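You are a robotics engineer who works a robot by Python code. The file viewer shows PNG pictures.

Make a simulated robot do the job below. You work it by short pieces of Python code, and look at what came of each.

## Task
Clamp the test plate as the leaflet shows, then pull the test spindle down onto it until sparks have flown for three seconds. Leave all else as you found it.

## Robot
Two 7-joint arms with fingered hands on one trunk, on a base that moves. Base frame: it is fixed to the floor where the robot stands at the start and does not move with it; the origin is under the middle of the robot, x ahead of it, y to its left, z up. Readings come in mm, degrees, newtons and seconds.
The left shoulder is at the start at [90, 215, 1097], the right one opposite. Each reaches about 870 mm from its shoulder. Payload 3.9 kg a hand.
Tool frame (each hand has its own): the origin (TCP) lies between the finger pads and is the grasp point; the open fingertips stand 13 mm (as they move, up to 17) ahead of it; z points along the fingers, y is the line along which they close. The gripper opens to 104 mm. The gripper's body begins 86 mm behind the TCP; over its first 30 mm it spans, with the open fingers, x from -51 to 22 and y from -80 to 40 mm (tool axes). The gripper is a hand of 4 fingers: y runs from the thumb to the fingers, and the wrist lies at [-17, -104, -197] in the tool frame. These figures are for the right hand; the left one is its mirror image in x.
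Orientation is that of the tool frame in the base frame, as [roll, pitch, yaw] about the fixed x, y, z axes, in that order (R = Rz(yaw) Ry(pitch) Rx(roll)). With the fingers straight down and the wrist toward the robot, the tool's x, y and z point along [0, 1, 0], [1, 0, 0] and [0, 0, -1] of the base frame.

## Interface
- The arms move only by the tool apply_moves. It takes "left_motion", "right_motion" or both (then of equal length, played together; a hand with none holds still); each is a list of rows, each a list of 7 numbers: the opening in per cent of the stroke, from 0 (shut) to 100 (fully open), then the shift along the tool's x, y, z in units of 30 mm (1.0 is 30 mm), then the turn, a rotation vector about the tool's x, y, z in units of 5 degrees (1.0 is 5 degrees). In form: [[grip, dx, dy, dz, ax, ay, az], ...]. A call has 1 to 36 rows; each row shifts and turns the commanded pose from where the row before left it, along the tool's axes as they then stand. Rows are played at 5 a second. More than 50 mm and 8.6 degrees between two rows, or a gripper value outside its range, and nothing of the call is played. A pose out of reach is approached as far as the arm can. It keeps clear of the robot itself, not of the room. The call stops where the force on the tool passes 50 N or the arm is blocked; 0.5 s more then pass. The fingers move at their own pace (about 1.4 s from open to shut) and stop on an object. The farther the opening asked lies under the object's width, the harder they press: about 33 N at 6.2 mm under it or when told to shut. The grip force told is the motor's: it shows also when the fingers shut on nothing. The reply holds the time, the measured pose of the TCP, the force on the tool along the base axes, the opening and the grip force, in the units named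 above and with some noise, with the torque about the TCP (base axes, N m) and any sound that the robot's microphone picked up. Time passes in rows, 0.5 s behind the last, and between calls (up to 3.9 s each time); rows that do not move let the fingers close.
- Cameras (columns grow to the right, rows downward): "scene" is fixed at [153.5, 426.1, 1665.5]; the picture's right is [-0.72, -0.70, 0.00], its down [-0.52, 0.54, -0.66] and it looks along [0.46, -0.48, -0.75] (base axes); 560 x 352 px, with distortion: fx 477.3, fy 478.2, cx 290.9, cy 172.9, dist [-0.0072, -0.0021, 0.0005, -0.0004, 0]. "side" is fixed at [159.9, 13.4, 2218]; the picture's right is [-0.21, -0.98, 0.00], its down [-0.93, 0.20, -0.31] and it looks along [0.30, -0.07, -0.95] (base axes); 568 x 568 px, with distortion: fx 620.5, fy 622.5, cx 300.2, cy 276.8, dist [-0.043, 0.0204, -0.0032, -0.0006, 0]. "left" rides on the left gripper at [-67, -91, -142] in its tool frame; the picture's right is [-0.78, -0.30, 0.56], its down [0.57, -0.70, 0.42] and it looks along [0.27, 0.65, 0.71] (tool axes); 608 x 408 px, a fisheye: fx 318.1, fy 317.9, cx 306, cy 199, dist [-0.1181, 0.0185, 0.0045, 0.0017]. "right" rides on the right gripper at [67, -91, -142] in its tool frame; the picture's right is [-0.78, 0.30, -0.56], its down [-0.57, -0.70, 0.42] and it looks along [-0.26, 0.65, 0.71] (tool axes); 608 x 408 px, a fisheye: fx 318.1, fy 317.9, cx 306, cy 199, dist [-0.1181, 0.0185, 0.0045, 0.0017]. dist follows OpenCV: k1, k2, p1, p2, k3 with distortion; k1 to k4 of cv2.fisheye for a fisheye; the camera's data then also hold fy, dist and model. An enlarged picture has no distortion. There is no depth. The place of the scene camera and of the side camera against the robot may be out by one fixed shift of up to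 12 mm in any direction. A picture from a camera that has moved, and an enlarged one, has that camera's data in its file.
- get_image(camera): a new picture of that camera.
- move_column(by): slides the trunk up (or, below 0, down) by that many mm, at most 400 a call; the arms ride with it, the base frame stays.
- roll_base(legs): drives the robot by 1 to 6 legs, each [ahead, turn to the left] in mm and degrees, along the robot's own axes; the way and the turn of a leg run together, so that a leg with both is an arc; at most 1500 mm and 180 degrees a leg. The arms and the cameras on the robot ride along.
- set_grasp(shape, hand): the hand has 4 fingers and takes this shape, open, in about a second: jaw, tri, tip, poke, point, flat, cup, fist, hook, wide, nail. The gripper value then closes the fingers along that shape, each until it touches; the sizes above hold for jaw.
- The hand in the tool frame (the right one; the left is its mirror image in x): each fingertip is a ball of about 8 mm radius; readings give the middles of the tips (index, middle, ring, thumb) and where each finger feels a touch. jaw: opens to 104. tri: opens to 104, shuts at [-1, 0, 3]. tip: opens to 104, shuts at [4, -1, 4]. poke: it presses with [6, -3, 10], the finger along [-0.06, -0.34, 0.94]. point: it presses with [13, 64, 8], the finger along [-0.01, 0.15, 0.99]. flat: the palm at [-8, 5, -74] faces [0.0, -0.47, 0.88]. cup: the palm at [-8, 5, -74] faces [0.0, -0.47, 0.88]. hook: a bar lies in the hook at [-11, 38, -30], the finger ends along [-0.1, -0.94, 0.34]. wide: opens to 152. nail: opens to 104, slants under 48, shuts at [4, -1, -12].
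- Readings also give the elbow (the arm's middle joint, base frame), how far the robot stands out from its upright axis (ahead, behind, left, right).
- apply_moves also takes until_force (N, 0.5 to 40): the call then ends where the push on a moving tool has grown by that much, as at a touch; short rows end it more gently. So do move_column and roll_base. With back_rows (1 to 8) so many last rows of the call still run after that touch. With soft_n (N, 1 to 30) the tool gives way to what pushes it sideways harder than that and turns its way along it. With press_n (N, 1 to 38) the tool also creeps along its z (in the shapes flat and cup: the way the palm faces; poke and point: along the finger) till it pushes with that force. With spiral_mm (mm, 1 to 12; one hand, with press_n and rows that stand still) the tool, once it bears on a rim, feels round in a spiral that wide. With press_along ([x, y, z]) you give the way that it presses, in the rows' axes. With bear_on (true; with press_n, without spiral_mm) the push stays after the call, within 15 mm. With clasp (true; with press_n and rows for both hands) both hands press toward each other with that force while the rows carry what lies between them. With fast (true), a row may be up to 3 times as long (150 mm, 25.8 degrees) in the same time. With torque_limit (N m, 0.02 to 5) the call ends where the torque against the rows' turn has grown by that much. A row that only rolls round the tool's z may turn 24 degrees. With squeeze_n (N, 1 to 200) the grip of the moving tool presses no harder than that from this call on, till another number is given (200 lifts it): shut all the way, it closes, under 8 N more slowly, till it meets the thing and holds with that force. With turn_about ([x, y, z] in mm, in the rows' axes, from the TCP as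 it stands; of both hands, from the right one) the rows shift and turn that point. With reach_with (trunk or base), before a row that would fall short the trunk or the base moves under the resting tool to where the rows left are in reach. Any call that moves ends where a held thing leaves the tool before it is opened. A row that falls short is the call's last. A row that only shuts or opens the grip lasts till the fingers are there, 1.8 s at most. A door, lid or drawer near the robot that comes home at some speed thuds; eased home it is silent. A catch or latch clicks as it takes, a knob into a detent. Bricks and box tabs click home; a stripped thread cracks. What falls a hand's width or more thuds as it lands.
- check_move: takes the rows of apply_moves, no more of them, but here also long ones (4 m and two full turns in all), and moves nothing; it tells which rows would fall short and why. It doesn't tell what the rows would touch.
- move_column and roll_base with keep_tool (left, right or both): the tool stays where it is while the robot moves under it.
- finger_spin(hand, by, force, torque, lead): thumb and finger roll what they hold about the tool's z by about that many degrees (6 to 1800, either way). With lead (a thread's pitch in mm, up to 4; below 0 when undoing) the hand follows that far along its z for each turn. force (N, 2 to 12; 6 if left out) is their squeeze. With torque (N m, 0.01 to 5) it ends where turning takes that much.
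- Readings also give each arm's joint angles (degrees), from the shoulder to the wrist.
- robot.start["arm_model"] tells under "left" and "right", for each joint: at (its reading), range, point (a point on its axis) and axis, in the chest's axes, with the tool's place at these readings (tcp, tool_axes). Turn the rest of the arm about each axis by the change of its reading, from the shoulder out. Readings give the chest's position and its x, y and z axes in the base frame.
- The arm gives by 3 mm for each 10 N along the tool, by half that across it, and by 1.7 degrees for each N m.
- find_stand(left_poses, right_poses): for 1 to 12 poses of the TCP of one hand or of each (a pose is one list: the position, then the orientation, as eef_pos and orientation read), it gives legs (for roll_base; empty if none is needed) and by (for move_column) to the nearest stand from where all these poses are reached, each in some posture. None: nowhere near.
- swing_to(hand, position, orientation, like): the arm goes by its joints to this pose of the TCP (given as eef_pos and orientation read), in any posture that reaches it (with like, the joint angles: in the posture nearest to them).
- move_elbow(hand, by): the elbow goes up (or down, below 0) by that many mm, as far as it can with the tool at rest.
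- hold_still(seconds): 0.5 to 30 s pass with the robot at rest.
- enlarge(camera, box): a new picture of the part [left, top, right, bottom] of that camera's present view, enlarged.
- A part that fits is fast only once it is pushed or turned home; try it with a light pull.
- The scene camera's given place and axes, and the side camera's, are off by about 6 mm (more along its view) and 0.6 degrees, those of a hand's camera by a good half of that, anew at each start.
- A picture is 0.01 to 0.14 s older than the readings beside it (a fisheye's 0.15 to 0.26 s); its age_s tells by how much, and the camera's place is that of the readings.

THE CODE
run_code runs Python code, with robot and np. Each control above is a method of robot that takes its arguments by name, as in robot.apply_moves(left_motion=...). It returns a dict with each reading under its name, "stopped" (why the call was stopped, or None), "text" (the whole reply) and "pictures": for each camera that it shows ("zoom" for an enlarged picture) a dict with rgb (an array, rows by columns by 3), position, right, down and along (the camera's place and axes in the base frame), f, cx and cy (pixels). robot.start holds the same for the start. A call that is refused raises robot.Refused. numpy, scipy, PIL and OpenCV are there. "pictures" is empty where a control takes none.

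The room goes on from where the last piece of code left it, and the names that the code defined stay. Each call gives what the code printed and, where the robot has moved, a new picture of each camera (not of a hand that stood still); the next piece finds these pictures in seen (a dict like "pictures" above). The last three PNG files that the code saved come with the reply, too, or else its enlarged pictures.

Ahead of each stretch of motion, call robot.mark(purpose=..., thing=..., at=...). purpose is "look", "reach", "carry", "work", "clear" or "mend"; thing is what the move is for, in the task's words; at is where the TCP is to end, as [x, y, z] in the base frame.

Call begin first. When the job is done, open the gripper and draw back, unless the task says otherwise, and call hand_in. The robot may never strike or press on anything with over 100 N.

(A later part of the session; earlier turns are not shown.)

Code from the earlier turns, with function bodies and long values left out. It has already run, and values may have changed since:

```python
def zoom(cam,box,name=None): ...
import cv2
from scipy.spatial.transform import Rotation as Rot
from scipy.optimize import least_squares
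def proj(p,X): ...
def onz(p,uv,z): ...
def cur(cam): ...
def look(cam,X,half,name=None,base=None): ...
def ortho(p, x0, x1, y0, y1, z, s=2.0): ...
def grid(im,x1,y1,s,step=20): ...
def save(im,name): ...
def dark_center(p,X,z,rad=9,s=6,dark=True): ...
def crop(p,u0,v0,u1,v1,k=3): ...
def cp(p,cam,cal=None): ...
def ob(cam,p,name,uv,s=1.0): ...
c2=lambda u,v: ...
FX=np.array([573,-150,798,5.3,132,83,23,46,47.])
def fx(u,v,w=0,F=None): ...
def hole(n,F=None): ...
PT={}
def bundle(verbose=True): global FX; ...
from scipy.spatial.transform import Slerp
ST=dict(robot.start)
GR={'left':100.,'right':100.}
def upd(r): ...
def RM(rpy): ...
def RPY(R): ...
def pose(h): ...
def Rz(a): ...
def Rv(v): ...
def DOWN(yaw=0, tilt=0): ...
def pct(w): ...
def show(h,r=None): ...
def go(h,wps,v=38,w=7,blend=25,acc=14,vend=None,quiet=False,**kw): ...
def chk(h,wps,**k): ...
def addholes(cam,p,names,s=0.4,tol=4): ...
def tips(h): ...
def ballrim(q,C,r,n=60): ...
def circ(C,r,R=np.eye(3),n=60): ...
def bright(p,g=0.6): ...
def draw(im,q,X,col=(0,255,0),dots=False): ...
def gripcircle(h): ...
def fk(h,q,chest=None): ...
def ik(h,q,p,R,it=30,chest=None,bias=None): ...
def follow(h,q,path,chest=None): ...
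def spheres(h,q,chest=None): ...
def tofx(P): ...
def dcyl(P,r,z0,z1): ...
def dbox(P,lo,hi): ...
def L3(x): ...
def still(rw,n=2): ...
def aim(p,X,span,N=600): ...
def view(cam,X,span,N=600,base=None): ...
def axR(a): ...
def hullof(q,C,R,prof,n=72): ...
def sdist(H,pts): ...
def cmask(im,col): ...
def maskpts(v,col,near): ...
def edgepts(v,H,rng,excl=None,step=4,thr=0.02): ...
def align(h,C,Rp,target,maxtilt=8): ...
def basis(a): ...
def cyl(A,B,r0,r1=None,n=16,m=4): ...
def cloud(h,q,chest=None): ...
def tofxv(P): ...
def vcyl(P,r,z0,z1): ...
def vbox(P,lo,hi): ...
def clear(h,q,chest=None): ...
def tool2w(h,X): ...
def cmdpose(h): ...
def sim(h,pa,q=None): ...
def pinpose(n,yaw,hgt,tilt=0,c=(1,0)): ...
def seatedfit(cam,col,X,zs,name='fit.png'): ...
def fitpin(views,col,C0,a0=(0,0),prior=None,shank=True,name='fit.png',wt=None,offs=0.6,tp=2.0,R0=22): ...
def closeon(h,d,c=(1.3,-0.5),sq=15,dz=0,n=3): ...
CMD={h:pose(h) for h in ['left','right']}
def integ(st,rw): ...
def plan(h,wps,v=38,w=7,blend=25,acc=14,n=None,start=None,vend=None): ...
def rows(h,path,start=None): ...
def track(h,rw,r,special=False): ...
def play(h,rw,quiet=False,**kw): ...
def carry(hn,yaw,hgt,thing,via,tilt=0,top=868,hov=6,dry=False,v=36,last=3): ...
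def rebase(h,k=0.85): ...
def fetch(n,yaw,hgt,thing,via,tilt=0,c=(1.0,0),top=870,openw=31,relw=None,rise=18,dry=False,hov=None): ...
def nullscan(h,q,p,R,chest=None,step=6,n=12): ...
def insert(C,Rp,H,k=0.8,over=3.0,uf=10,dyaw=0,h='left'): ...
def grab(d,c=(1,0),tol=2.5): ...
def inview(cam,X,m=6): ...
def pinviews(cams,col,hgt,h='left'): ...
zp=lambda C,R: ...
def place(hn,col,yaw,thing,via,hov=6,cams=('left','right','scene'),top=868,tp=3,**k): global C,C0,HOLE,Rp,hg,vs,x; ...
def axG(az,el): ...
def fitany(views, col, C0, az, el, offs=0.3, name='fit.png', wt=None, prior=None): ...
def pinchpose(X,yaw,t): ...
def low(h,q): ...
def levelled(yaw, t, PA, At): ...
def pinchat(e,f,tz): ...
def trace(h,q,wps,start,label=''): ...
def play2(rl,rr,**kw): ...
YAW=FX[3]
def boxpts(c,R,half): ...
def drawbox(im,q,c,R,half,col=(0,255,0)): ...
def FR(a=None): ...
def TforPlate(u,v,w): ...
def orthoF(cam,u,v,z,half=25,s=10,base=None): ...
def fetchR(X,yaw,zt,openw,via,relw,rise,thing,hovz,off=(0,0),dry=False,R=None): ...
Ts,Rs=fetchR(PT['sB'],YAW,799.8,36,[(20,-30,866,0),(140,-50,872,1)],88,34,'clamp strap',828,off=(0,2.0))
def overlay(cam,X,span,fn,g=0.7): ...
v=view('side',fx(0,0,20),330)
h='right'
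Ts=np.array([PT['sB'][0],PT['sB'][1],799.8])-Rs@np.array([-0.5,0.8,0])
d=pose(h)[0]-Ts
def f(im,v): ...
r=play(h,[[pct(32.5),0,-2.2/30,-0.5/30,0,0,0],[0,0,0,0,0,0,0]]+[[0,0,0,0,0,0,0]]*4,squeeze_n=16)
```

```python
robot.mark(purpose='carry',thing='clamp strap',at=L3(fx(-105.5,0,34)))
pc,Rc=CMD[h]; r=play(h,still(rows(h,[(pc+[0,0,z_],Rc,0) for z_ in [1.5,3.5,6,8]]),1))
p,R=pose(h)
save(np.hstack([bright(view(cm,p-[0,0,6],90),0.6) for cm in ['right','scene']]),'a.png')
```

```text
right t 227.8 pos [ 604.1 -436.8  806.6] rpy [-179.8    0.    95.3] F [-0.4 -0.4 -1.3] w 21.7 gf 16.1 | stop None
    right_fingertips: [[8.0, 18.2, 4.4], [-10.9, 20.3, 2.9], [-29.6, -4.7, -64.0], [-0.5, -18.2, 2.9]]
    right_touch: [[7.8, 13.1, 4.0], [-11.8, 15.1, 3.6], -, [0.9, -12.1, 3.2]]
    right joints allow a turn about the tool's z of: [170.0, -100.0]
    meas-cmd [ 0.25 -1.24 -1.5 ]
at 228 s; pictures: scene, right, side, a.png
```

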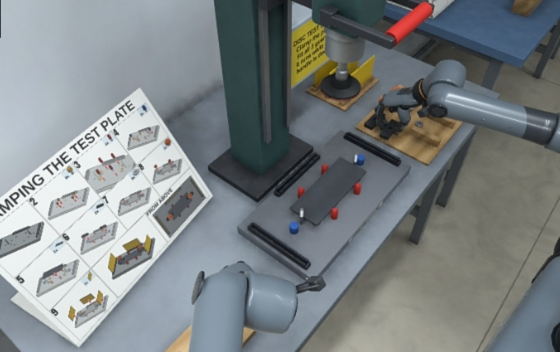

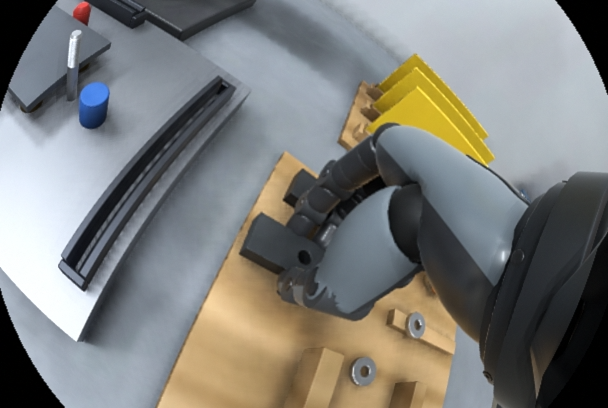

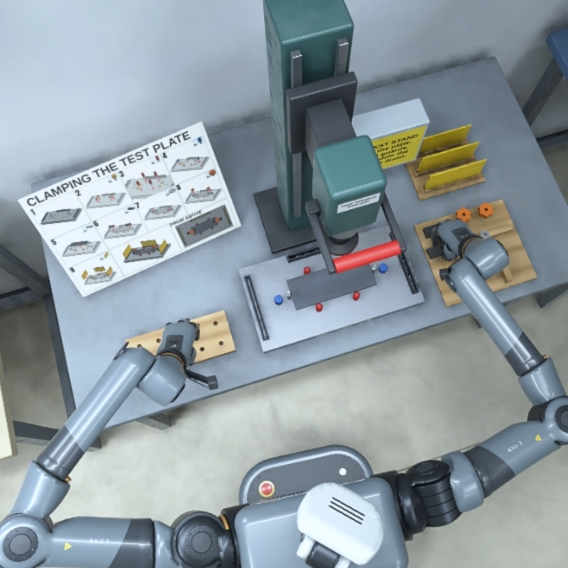

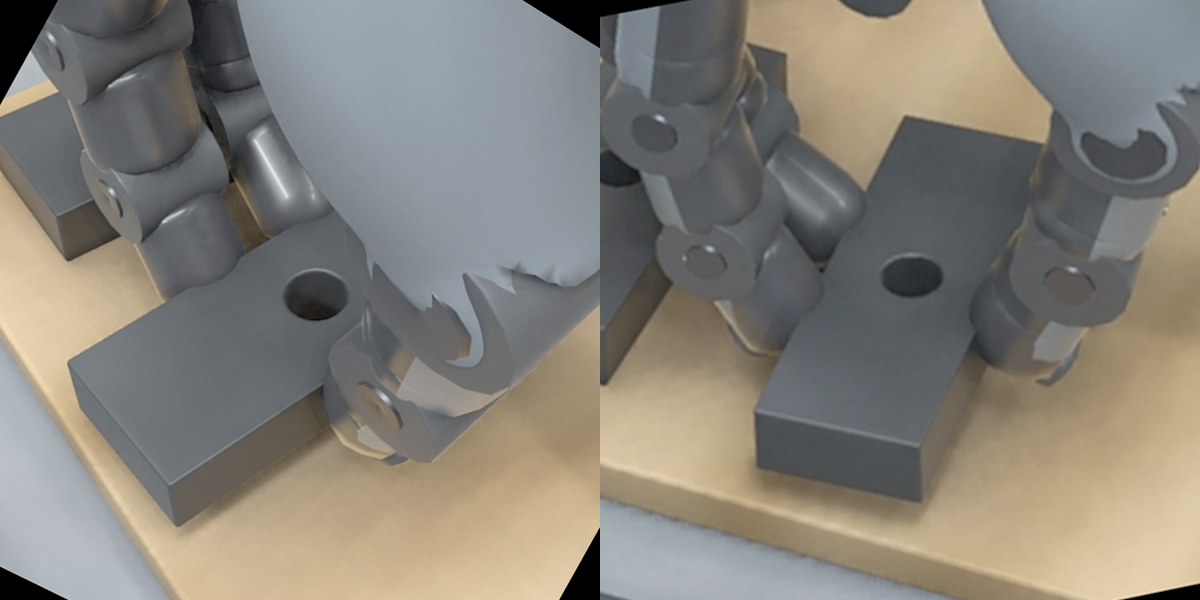

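```python
def fitpts(obs,c0,R0,dims0,model,offs=0.7,dsig=0.5,rs=10):
    """obs: list of (view,{name:uv}); model(dims)->{name:local point}"""
    nv=len(obs); nd=len(dims0)
    def res(x):
        R=Rv(x[3:6])@R0; M=model(x[6:6+nd]); out=[]
        for i,(v,d) in enumerate(obs):
            o=x[6+nd+2*i:8+nd+2*i]; pxmm=v['f']/np.linalg.norm(x[:3]-v['position'])
            uv=proj(v,[x[:3]+R@np.array(M[k],float) for k in d])+o*pxmm
            out.append(((uv-np.array(list(d.values())))/pxmm/0.2).ravel()); out.append(o/(offs if i else 0.02))
        out.append((x[6:6+nd]-dims0)/dsig); out.append(x[3:6]/rs); out.append((x[:3]-c0)/5)
        return np.concatenate(out)
    r=least_squares(res,np.r_[c0,0,0,0,dims0,np.zeros(2*nv)],loss='soft_l1',f_scale=2); x=r.x
    print('cost',round(r.cost,1),'rot',x[3:6],'dims',x[6:6+nd],'offs',x[6+nd:]); return x[:3],Rv(x[3:6])@R0,x[6:6+nd]
def strapM(d):
    a,b,t=d; M={'h':(0,0,0)}
    for n,(su,sv_) in {'FL':(-1,1),'NL':(-1,-1),'FR':(1,1),'NR':(1,-1)}.items(): M[n]=(su*a,sv_*b,0); M[n+'b']=(su*a,sv_*b,-t)
    return M
vr=view('right',p-[0,0,6],90); vsn=view('scene',p-[0,0,6],90)
c,Rs_,SD=fitpts([(vr,{'h':(316,294),'FL':(68,362),'NL':(171,485),'NLb':(178,526),'FLb':(80,408)}),(vsn,{'h':(312,274),'FL':(156,408),'NL':(320,447),'FR':(306,116),'FLb':(157,467),'NLb':(321,501)})],p-[0,0,1],FR(),np.array([34,12.5,12]),strapM)
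ct=R.T@(c-p); Rt=R.T@Rs_; print('hole top in tool',ct)
```

```text
cost 9.9 rot [-0.8   0.46  4.12] dims [34.66 12.68 11.65] offs [ 0.    0.   -1.45 -0.89]
hole top in tool [-0.61 -3.3   1.81]
at 228 s; pictures: 562_zoom.png, 564_zoom.png
```

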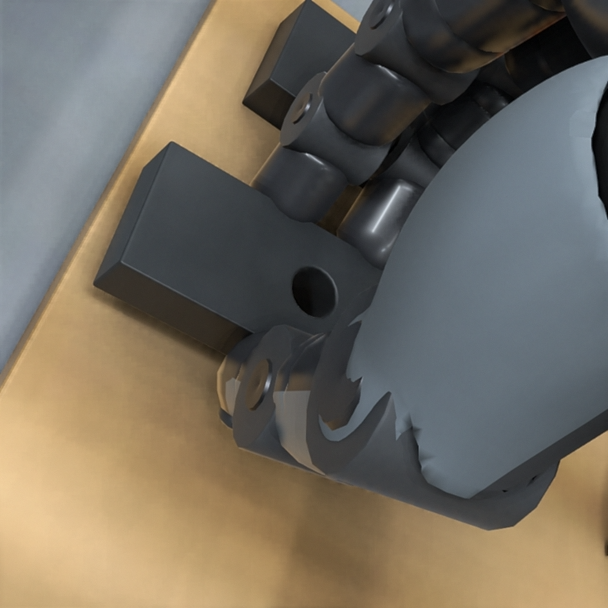

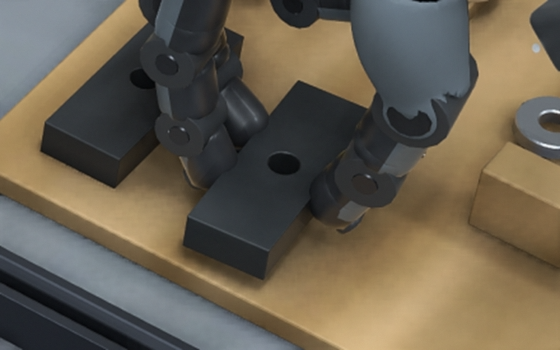

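```python
ims=[]
for v in (vr,vsn):
    im=bright(v,0.6); drawbox(im,v,c-Rs_[:,2]*SD[2]/2,Rs_,[SD[0],SD[1],SD[2]/2])
    for C_ in tips('right')[[0,1,3]]: draw(im,v,ballrim(v,C_,7.5),(255,0,0),True)
    ims.append(im)
save(np.hstack(ims),'a.png')
```

```text
at 228 s; pictures: a.png
```

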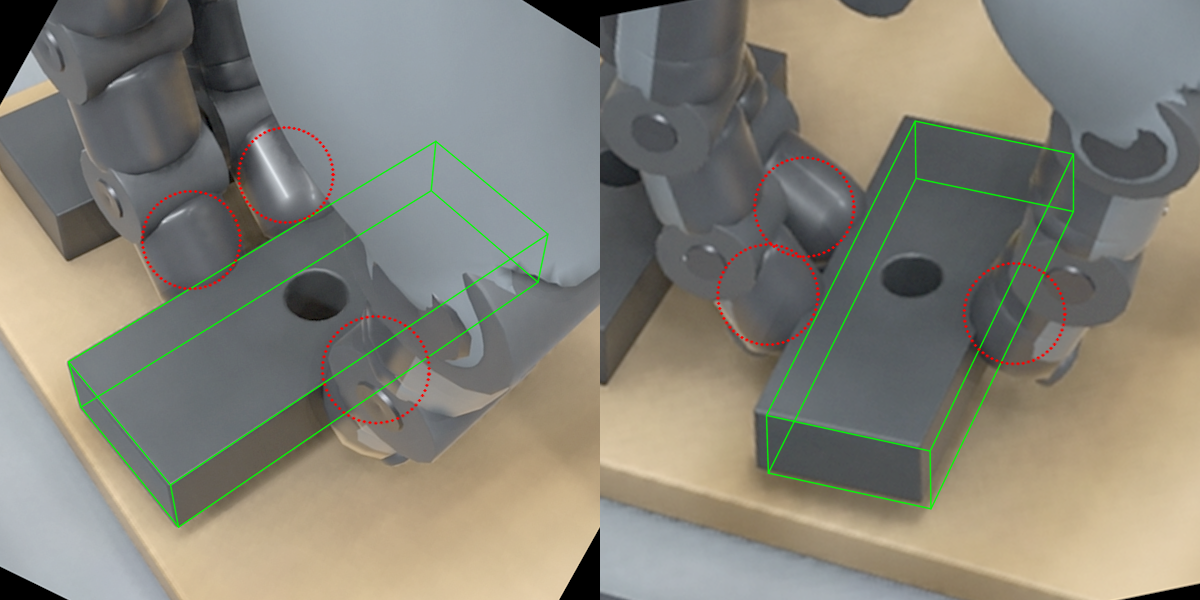

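```python
STUD={'L':fx(-105.5,0,50),'R':fx(105.5,0,50)}
def TforPart(ct,Rt,X,Rw):   # part origin at X with axes Rw
    R=Rw@Rt.T; return np.array(X)-R@ct,R
Th,Rh=TforPart(ct+[0,1,0],Rt,STUD['L']+[0,0,12+5],FR()); pc,Rc=CMD[h]
pa=plan(h,[(pc+[0,0,45],Rc,0),(fx(160,-45,70),Rh,0),(fx(-50,-45,74),Rh,0),(Th+[0,0,6],Rh,0),(Th,Rh,0)],v=32,acc=7,blend=[20,30,25,4],vend=3); s=sim(h,pa); print(len(pa),s)
if s[1][0]>15:
    r=play(h,still(rows(h,pa),2))
    p,R=pose(h); cw=p+R@ct; Rw=R@Rt
    VV=[view(cm,STUD['L']+[0,0,5],80) for cm in ['right','left','scene']]; ims=[]
    for v in VV:
        im=bright(v,0.6); ims.append(im)
    save(np.hstack(ims),'a.png')
```

```text
19 ('clear', (58, 'wrist', 'disc'), 'ikerr', np.float64(0.0), 'q', array([ 63.,  49., -52., 122.,  47., -94.,  74.]))
right t 232.1 pos [561.1 -44.6 872.6] rpy [179.7  -1.1  91.4] F [-0.3  0.1 -2.3] w 21.8 gf 16.1 | stop None
    left_mean force: [0.16, 0.01, 0.15]
    right_mean force: [-0.2, 0.1, -1.38]
    right_fingertips: [[8.0, 18.2, 4.4], [-10.9, 20.3, 2.9], [-30.2, -3.0, -64.1], [-0.5, -18.2, 2.9]]
    right_touch: [[8.8, 13.3, 4.4], [-12.4, 14.8, 2.9], -, [0.3, -12.5, 3.2]]
    right joints allow a turn about the tool's z of: [130.0, -230.0]
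    meas-cmd [-0.92  0.6  -0.58]
at 232 s; pictures: scene, right, side, a.png
```

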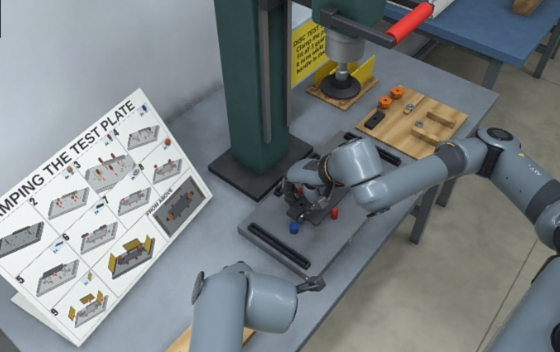

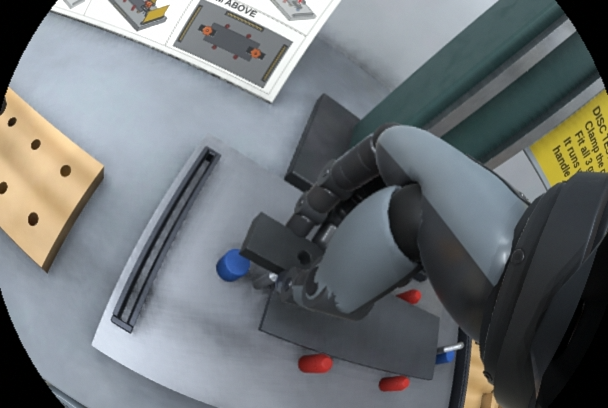

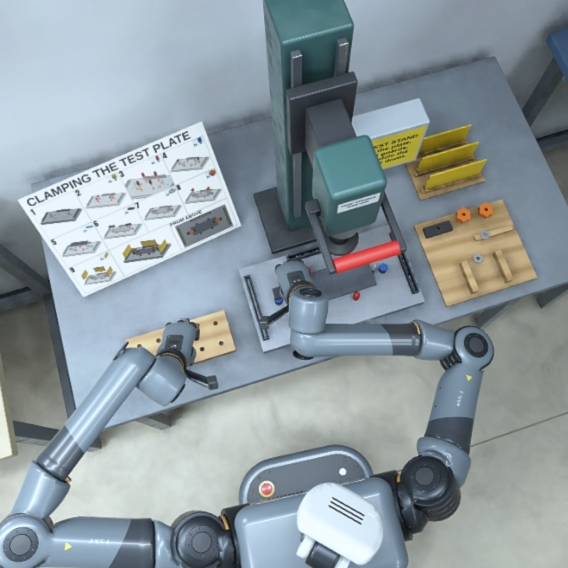

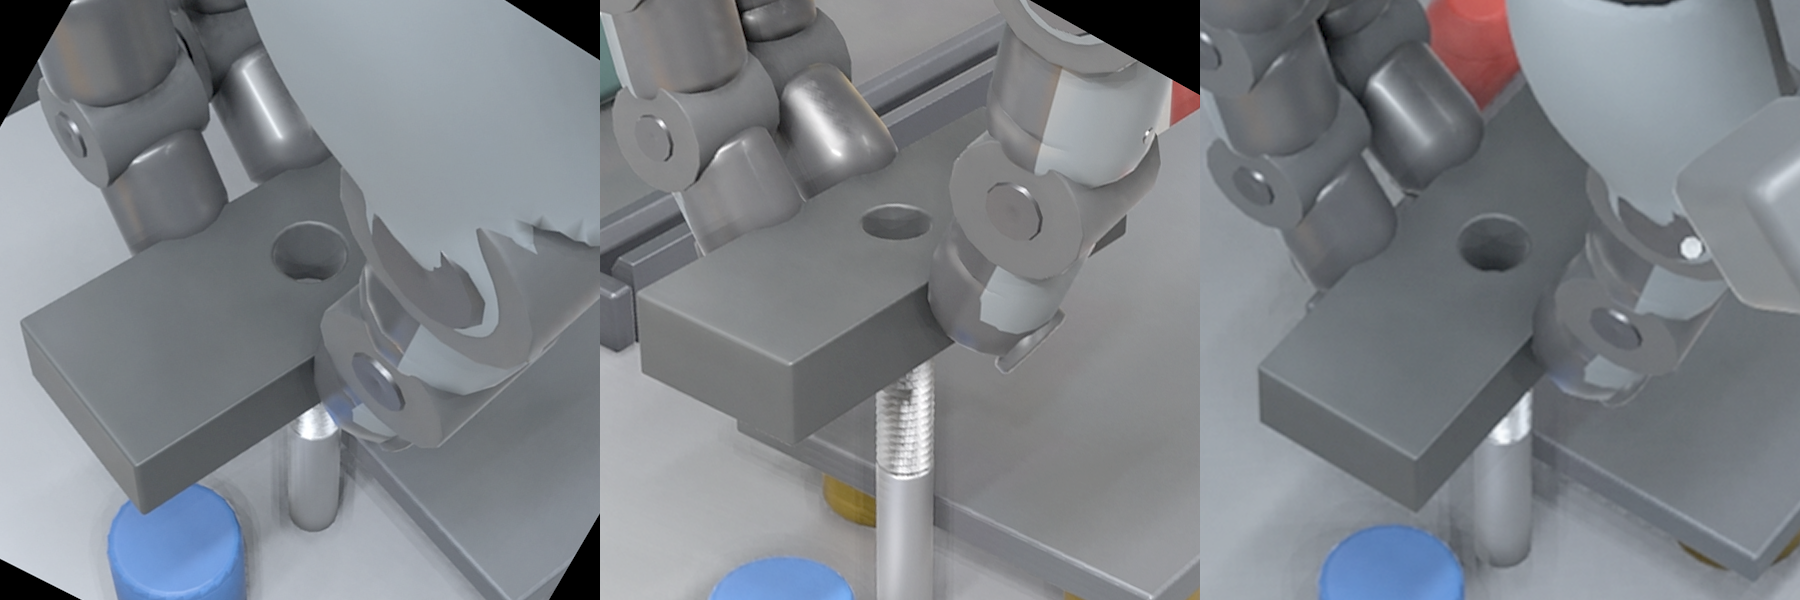

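```python
def front(v,C,r):
    d=np.array(v['position'])-C; d[2]=0; return C+r*d/np.linalg.norm(d)
def studrefs(v,side):
    S=STUD[side]; return {k:proj(v,front(v,np.array([S[0],S[1],FX[2]+w]),3.9))[0] for k,w in [('base',0),('band',26.0)]}
for v in VV: print(studrefs(v,'L'), proj(v,front(v,hole('BL')+[0,0,20],-9.6))[0])
def shifted(v,d):
    q=dict(v); q['cx']=v['cx']+d[0]; q['cy']=v['cy']+d[1]; return q
```

```text
{'base': array([300. , 519.2]), 'band': array([300. , 436.8])} [149.55 470.98]
{'base': array([300. , 640.8]), 'band': array([300.  , 494.09])} [174.87 557.34]
{'base': array([300.  , 565.32]), 'band': array([300.  , 453.37])} [186.63 523.94]
at 232 s; pictures: none, as the robot has not moved
```

```python
HB=28.75
def studrefs(v,side):
    S=STUD[side]; return {k:proj(v,front(v,np.array([S[0],S[1],FX[2]+w]),3.9))[0] for k,w in [('base',0),('band',HB)]}
V2=[shifted(VV[0],(13.5,11.8)),shifted(VV[1],(5,0)),shifted(VV[2],(3.5,1.7))]
obs=[(V2[1],{'h':(296,222),'FL':(40,288),'NL':(193,363),'NLb':(193,444),'FLb':(42,367)}),(V2[0],{'h':(309.5,251.5),'FL':(21,321),'NL':(135,465),'NLb':(146,514),'FLb':(32,375)}),(V2[2],{'h':(295,243),'FL':(58,367),'NL':(215,458),'NLb':(216,511),'FLb':(60,421)})]
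c,Rs_,SD=fitpts(obs,cw,FR(),np.array([34.5,12.5,12]),strapM,offs=0.15)
print('bottom of hole - stud top',FR().T@(c-Rs_[:,2]*SD[2]-STUD['L']),'in tool',R.T@(c-p))
```

```text
cost 10.8 rot [ 1.19 -0.91  0.56] dims [34.91 12.67 11.67] offs [-0.   -0.    0.24  0.14 -0.18  0.  ]
bottom of hole - stud top [-0.19  1.6   4.9 ] in tool [-1.44  0.39  1.41]
at 232 s; pictures: none, as the robot has not moved
```

```python
import inspect
print(pose('right'))
print(CMD['right'])
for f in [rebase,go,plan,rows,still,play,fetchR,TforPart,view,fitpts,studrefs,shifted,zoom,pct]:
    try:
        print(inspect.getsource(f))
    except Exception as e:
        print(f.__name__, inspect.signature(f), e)
print(c,Rs_,SD)
print(strapM)
```

```text
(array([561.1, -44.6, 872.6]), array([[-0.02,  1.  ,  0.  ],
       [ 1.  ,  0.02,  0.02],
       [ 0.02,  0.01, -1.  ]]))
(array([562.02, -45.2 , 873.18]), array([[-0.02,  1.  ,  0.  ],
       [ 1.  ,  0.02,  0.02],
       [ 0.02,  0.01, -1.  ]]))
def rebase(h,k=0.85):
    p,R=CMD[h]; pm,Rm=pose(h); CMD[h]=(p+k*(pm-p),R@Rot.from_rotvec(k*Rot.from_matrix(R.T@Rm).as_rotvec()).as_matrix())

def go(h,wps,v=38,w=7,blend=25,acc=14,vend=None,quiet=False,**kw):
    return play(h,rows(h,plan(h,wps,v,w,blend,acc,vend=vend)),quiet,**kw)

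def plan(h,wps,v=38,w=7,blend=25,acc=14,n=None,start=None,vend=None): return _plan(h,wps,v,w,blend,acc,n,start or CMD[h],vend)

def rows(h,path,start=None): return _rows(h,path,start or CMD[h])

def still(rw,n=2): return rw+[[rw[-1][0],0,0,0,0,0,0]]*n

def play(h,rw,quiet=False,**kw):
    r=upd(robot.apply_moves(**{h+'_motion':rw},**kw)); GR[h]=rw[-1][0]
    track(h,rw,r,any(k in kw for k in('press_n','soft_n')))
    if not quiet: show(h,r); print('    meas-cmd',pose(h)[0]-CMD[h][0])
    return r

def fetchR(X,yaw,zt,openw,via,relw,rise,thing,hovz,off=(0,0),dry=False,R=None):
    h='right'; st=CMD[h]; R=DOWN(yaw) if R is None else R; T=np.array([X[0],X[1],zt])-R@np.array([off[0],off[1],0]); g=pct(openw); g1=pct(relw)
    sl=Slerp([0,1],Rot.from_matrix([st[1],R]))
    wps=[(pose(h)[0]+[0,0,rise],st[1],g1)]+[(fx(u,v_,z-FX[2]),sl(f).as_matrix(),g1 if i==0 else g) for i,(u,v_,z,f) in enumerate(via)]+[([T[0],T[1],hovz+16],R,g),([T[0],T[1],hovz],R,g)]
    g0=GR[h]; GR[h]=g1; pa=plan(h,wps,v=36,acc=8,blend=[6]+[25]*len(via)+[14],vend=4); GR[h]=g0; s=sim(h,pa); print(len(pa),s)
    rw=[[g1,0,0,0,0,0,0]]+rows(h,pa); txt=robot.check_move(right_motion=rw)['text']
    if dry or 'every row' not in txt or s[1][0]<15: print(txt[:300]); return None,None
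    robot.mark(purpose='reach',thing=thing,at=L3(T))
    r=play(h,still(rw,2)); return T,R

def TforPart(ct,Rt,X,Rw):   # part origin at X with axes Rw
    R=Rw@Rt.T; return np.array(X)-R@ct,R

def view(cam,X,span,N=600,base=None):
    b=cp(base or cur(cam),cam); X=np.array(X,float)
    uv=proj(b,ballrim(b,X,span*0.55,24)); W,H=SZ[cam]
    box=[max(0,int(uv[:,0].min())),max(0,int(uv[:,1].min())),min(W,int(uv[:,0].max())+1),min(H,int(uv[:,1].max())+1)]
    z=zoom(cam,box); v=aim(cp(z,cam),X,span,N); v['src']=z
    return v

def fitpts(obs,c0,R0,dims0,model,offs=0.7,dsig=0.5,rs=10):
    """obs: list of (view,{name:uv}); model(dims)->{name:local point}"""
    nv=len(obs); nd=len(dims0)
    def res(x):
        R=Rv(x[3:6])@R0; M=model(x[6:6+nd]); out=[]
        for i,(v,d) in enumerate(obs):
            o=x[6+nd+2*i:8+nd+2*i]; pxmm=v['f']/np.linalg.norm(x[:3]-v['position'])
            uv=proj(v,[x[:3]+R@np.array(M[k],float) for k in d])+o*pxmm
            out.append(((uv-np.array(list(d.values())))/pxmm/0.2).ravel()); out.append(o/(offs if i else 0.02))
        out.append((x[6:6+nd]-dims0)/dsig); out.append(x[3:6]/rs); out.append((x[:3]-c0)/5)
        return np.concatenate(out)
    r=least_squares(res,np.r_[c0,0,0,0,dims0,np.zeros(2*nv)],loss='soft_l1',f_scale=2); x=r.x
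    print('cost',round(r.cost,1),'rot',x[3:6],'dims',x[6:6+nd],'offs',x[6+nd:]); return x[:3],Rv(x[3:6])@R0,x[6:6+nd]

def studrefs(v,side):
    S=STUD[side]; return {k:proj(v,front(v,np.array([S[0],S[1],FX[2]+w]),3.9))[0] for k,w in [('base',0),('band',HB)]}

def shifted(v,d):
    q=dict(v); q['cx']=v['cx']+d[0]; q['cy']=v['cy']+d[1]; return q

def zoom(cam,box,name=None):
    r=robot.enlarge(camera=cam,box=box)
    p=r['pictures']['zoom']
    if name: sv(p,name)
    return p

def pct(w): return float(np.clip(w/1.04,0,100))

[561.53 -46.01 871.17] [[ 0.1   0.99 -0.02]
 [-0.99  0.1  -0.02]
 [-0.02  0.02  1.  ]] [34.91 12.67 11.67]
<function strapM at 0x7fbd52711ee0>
at 232 s; pictures: none, as the robot has not moved
```

```python
h='right'
rebase(h)
p,R=CMD[h]; F=FR()
d=F@np.array([0.2,-1.6,0])
end=p+d+[0,0,-35.5]
robot.mark(purpose='carry',thing='clamp strap',at=L3(end))
pa=[(p+d+[0,0,-1.0],R,0),(p+d+[0,0,-3.0],R,0),(p+d+[0,0,-6],R,0),(p+d+[0,0,-10],R,0),(p+d+[0,0,-15],R,0),(p+d+[0,0,-20],R,0),(p+d+[0,0,-25],R,0),(p+d+[0,0,-29],R,0),(p+d+[0,0,-32],R,0)]
print(plan(h,[(end,R,0)])[0])
r=play(h,still(rows(h,pa),2),until_force=7)
print(r['text'])
```

```text
(array([560.8 , -44.79, 862.74]), array([[-0.02,  1.  ,  0.  ],
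       [ 1.  ,  0.02,  0.02],
       [ 0.02,  0.01, -1.  ]]), 0.0)
right t 234.5 pos [560.4 -45.2 840.9] rpy [179.6  -1.   91.6] F [ 0.1  0.6 -1.4] w 20.5 gf 15.8 | stop None
    left_mean force: [-0.26, 0.13, -0.37]
    right_mean force: [-0.41, 0.11, -1.87]
    right_fingertips: [[8.0, 18.2, 4.4], [-11.6, 18.6, 4.0], [-30.2, -3.0, -64.1], [0.6, -19.3, 3.5]]
    right_touch: [[7.5, 13.5, 3.9], [-11.1, 13.7, 3.5], -, [1.6, -13.3, 3.2]]
    right joints allow a turn about the tool's z of: [100.0, -230.0]
    meas-cmd [ 0.52 -0.11  0.15]
t: 234.5
left_eef_pos: [476.7, 188.8, 874.5]
left_orientation: [179.6, 0.0, 78.5]
left_wrist_force: [-0.4, 0.5, -0.5]
left_mean force: [-0.26, 0.13, -0.37]
left_wrist_torque: [-0.01, -0.02, 0.01]
left_gripper_width: 28.4
left_finger_force: 0.0
left_shape: tri
left_fingertips: [[-8.6, 22.0, 4.3], [11.3, 21.4, 2.4], [30.3, -6.9, -54.1], [-0.3, -22.9, 3.0]]
left_joint angles: [92.5, 100.0, -82.9, 127.0, -95.8, 55.1, -138.2]
left_elbow: [154.3, 483.0, 1114.9]
right_eef_pos: [560.4, -45.2, 840.9]
right_orientation: [179.6, -1.0, 91.6]
right_wrist_force: [0.1, 0.6, -1.4]
right_mean force: [-0.41, 0.11, -1.87]
right_wrist_torque: [0.01, 0.02, 0.0]
right_gripper_width: 20.5
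right_finger_force: 15.8
right_shape: tri
right_fingertips: [[8.0, 18.2, 4.4], [-11.6, 18.6, 4.0], [-30.2, -3.0, -64.1], [0.6, -19.3, 3.5]]
right_touch: [[7.5, 13.5, 3.9], [-11.1, 13.7, 3.5], -, [1.6, -13.3, 3.2]]
right_joint angles: [59.4, 48.6, -54.6, 121.9, 42.7, -91.2, 74.8]
right_elbow: [319.7, -380.7, 944.1]
right joints allow a turn about the tool's z of: [100.0, -230.0]
trunk travel left (down, up): [-455.0, 485.0]
robot x, y, heading: [-2.5, -0.7, 0.1]
stands out: [619.0, 235.0, 563.0, 448.0]
chest position: [0.4, 0.2, 1003.8]
chest axes: [[1.0, 0.0, -0.0003], [0.0, 1.0, -0.0001], [0.0003, 0.0001, 1.0]]
at 235 s; pictures: scene, right, side
```

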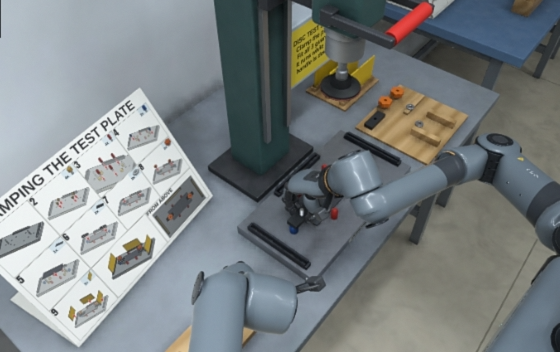

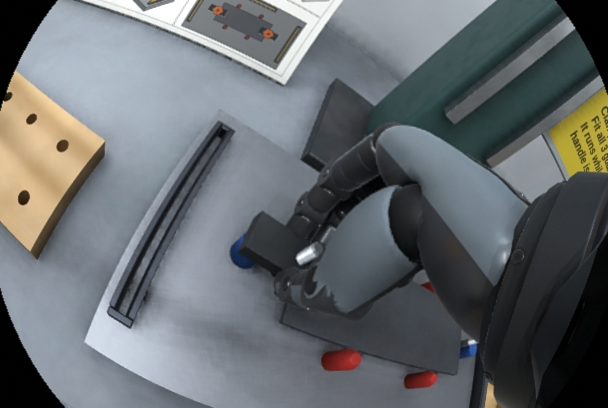

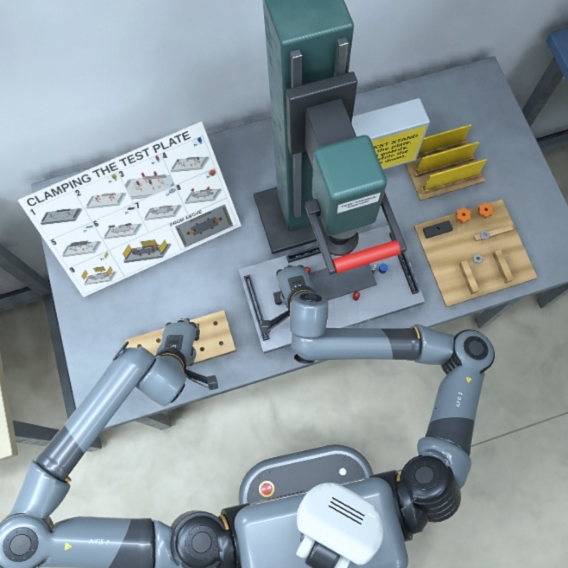

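```python
S=np.array([*STUD['L'][:2],830.])
va=view('left',S,110); vb=view('right',S,110)
save(bright(va['rgb']) if False else va['rgb'],'a.png'); save(vb['rgb'],'b.png')
```

```text
at 235 s; pictures: a.png, b.png
```

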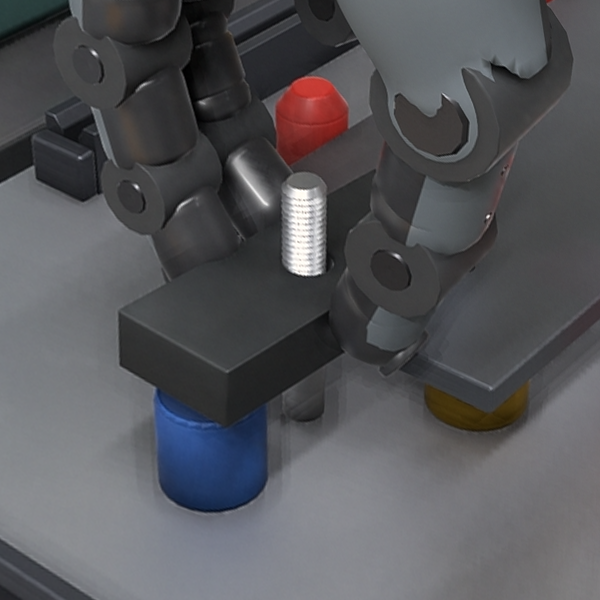

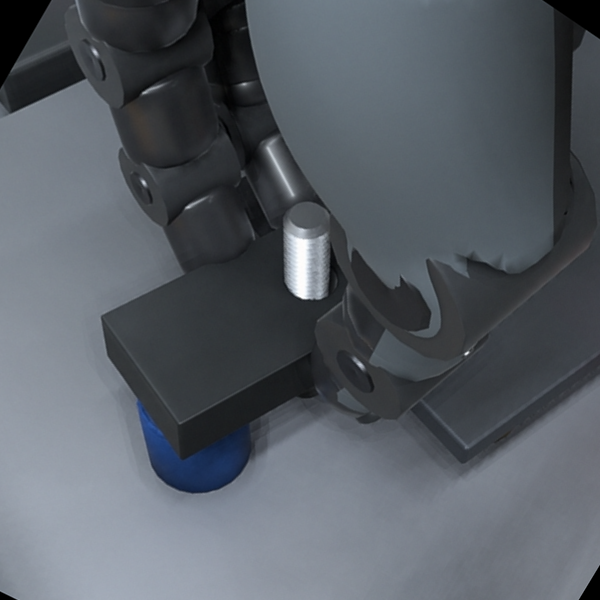

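```python
h='right'
p,R=CMD[h]
robot.mark(purpose='carry',thing='clamp strap',at=L3(p+[0,0,-2.5]))
pa=[(p+[0,0,-k*0.8],R,0) for k in range(1,5)]
r=play(h,still(rows(h,pa),2),until_force=3)
S=np.array([*STUD['L'][:2],830.])
va=view('left',S,110); 
save(va['rgb'],'a.png')
```

```text
right t 235.9 pos [559.4 -45.2 838.9] rpy [179.6  -0.9  91.5] F [-0.1 -0.4 -0.1] w 20.5 gf 15.8 | stop None
    left_mean force: [-0.26, 0.4, 0.54]
    right_mean force: [0.08, 0.1, 0.95]
    right_fingertips: [[8.0, 18.2, 4.4], [-11.6, 18.6, 4.0], [-30.2, -3.0, -64.1], [0.0, -19.0, 2.9]]
    right_touch: [[8.7, 13.4, 4.4], [-11.0, 13.4, 4.0], -, [0.9, -13.5, 3.0]]
    right joints allow a turn about the tool's z of: [100.0, -230.0]
    meas-cmd [-0.34 -0.08  0.94]
at 236 s; pictures: scene, side, a.png
```

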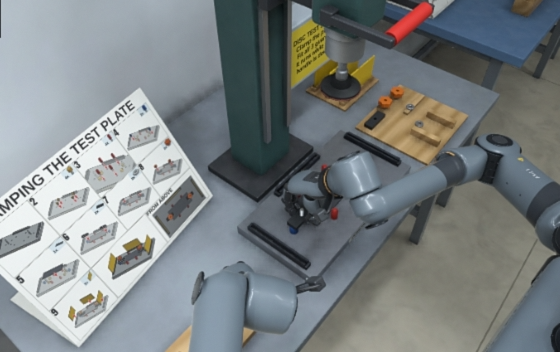

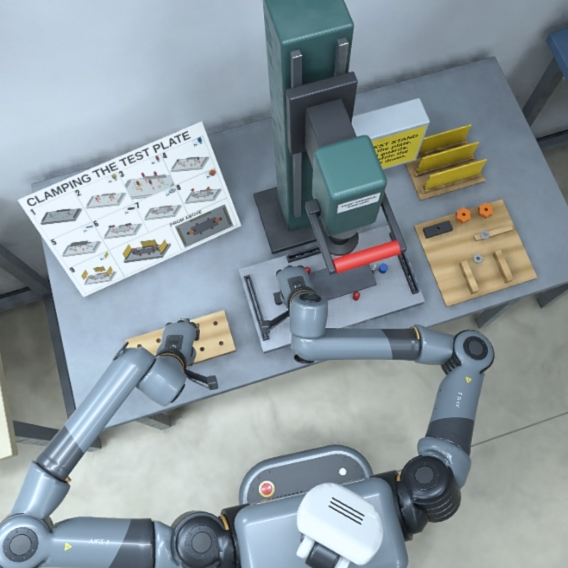

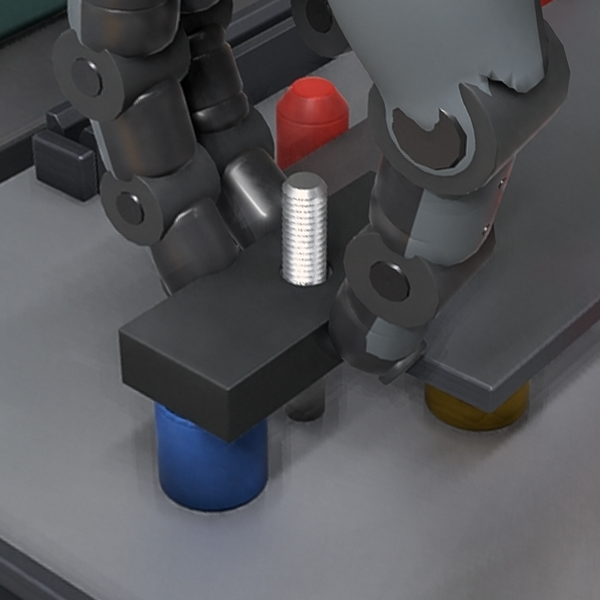

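```python
print({k:v for k,v in PT.items() if k in('sA','sB','kA','kB','wA')})
X=np.array([640,-500,795.])
va=view('side',X,260); vb=view('scene',X,260)
save(va['rgb'],'a.png'); save(vb['rgb'],'b.png')
print(tofx(PT['sA']))
```

```text
{'kA': array([ 675.16, -513.65,  813.18]), 'kB': array([ 676.44, -572.53,  813.31]), 'sA': array([ 657.1 , -445.01,  799.34]), 'sB': array([ 607.01, -435.52,  799.47]), 'wA': array([ 617.  , -555.1 ,  799.42])}
[300.63  59.89 799.34]
at 236 s; pictures: a.png, b.png
```

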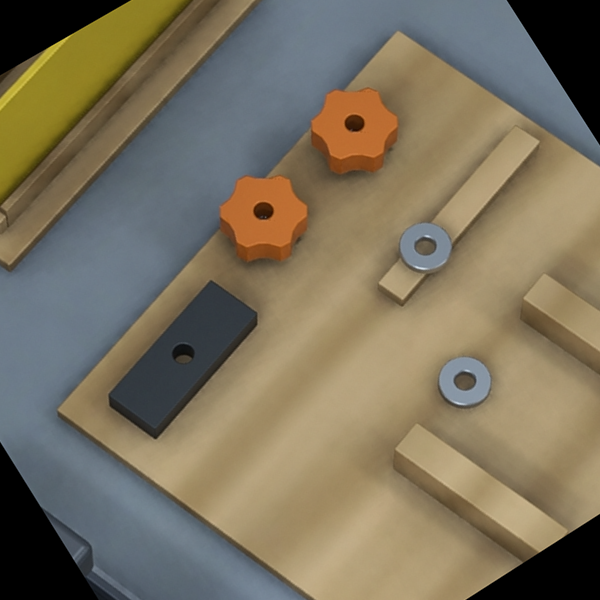

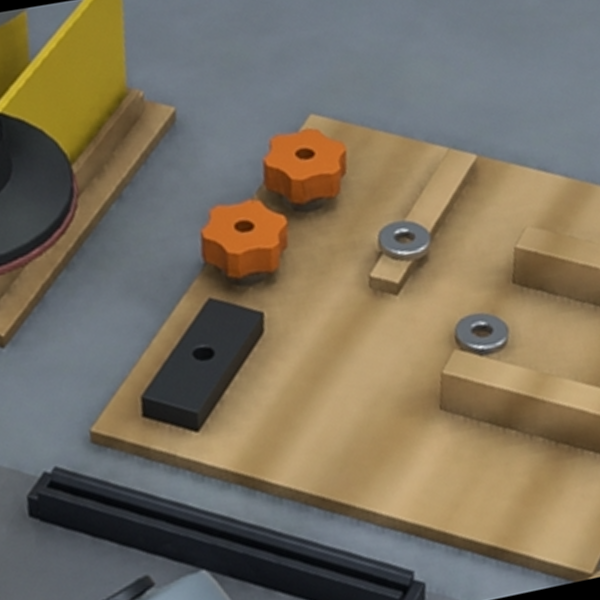

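```python
s0=robot.start['pictures']['side']['rgb']; s1=cur('side')['rgb']
im=np.hstack([cv2.resize(s[185:315,400:550],None,fx=4,fy=4,interpolation=cv2.INTER_CUBIC) for s in(s0,s1)])
save(im,'c.png')
obs=[(va,{'h':(183.5,353),'FL':(109.5,394),'NL':(153,425),'FR':(211,281),'NR':(257,313)}),
     (vb,{'h':(203,353),'FL':(142,398),'NL':(196,410),'FR':(210,298),'NR':(264,311)})]
cA,RA,dA=fitpts(obs,PT['sA'],FR(),np.array([35,12.6,11.7]),strapM)
print(cA,tofx(cA),RA,np.degrees(np.arctan2(RA[1,1],RA[0,1])))
```

```text
cost 12.5 rot [-1.53  3.99 -0.97] dims [34.22 12.63 11.7 ] offs [-0.   -0.    0.18  0.03]
[ 657.65 -445.76  798.69] [301.43  60.36 798.69] [[ 0.08  0.99  0.07]
 [-1.    0.07  0.03]
 [ 0.02 -0.07  1.  ]] 4.26484982987292
at 236 s; pictures: c.png
```

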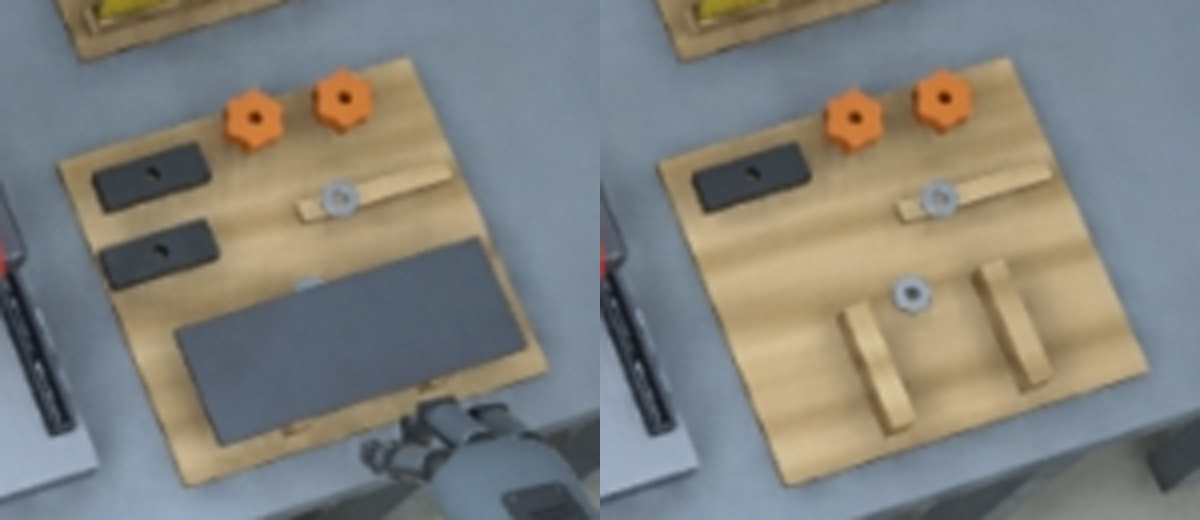

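```python
rebase('right')
XA=np.array([657.5,-445.5,799.0])
T,R=fetchR(XA,4.6,801.5,42,[(-70,-8,882,0.1),(190,25,882,0.8)],33,34,'clamp strap',826,off=(-1.4,0),dry=True)
```

```text
17 ('clear', (21, 'wrist', 'disc'), 'ikerr', np.float64(0.0), 'q', array([ 39.,  76., -31.,  89.,  74., -61.,  14.]))
every row is in reach
right fingertips at the last pose, as now bent (base frame): [[675.0, -436.0, 821.0], [677.0, -455.0, 821.0], [656.0, -475.0, 889.0], [638.0, -447.0, 822.0]]
at 236 s; pictures: scene, side
```

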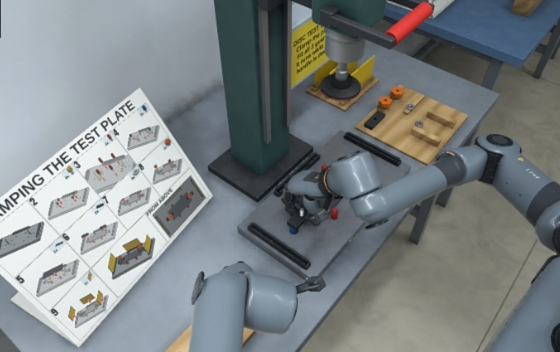

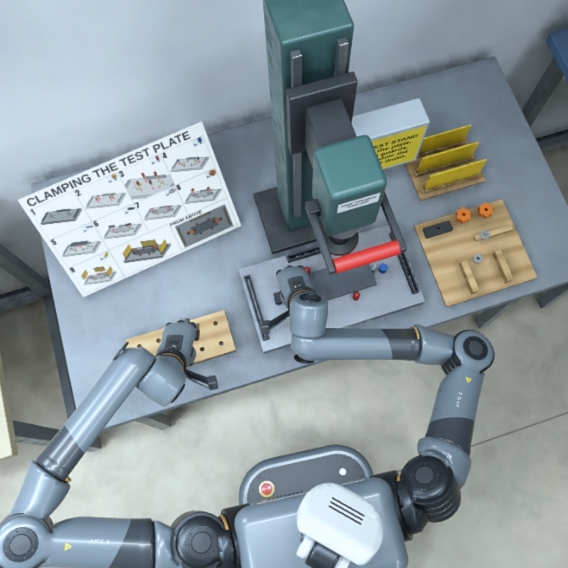

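```python
T,R=fetchR(XA,4.6,801.5,42,[(-70,-28,880,0.1),(90,-22,880,0.6),(230,35,874,0.9)],33,34,'clamp strap',826,off=(-1.4,0))
va=view('right',XA,130); vb=view('side',XA,130); vc=view('left',np.array([*STUD['L'][:2],830.]),130)
save(va['rgb'],'a.png'); save(vb['rgb'],'b.png'); save(vc['rgb'],'c.png')
```

```text
18 ('clear', (48, 'wrist', 'disc'), 'ikerr', np.float64(0.0), 'q', array([ 39.,  76., -29.,  89.,  73., -62.,  14.]))
right t 241.1 pos [ 656.9 -445.6  824.7] rpy [179.9   0.3  94.3] F [0.6 0.1 0.5] w 39.4 gf 0.0 | stop None
    left_mean force: [-0.36, 0.11, -0.12]
    right_mean force: [-0.35, 0.01, 0.25]
    right_fingertips: [[9.1, 27.8, 3.9], [-11.2, 28.4, 4.1], [-29.8, -7.0, -54.6], [0.2, -30.5, 3.1]]
    right joints allow a turn about the tool's z of: [130.0, -60.0]
    meas-cmd [-0.34 -1.05 -0.91]
at 241 s; pictures: scene, right, side, a.png, b.png, c.png
```

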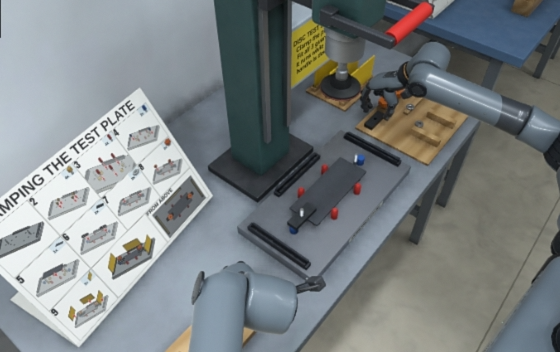

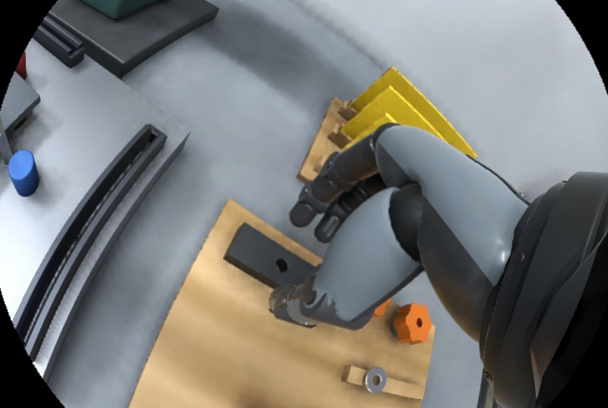

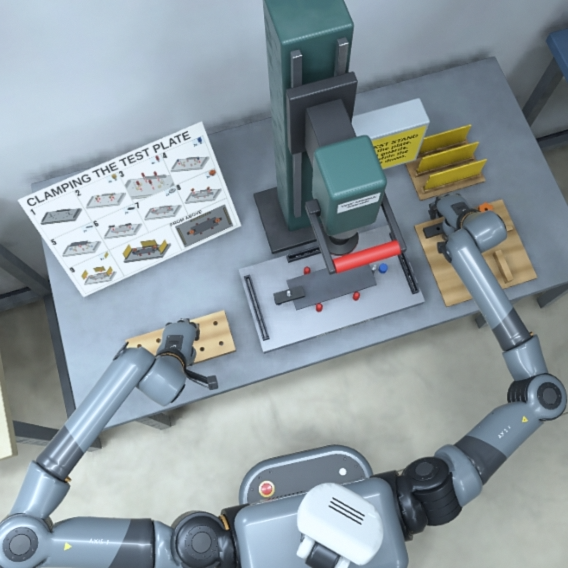

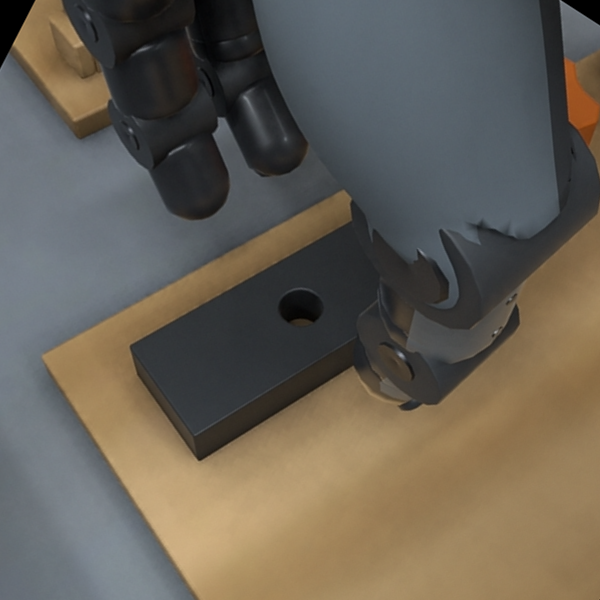

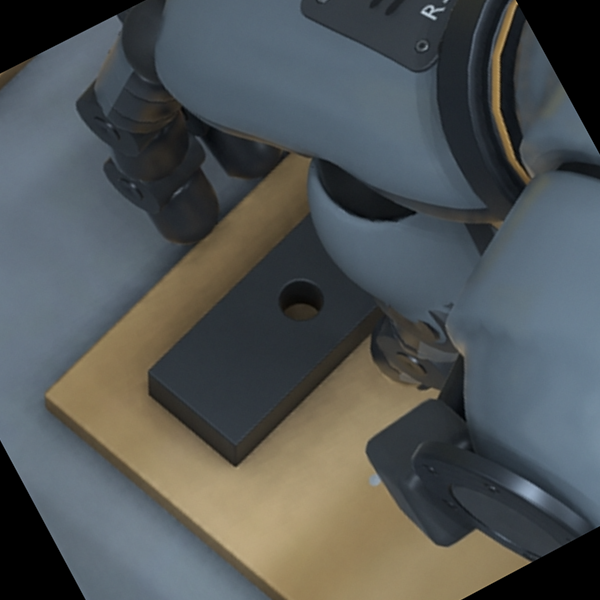

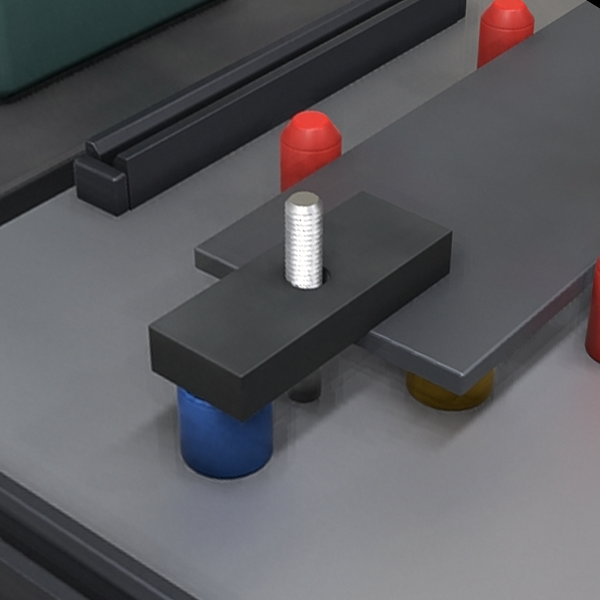

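```python
obs=[(va,{'h':(300.5,307),'FL':(131,346),'NL':(195,433),'NLb':(199,460),'FLb':(136,372)}),
     (vb,{'h':(301,300),'FL':(148.5,371),'NL':(235,444),'NLb':(236,466),'FLb':(149,393)})]
c,Rs_,SD2=fitpts(obs,XA,FR(),np.array([34.9,12.6,11.7]),strapM,offs=1.0,dsig=0.2,rs=2)
p,R=pose('right'); print(c,'in tool',R.T@(c-p),'yaw',np.degrees(np.arctan2(Rs_[1,1],Rs_[0,1])))
print(onz(va,(300.5,307),799.3),onz(va,(300.5,307),801))
print(ST['right_fingertips'])
```

```text
cost 5.4 rot [ 0.73 -0.53  0.28] dims [34.88 12.71 11.62] offs [-0.    0.   -0.11 -1.51]
[ 656.41 -444.96  798.08] in tool [ 0.81 -0.49 26.62] yaw 5.550516941180735
[ 655.68 -444.57  799.3 ] [ 654.69 -444.    801.  ]
[[9.1, 27.8, 3.9], [-11.2, 28.4, 4.1], [-29.8, -7.0, -54.6], [0.2, -30.5, 3.1]]
at 241 s; pictures: none, as the robot has not moved
```

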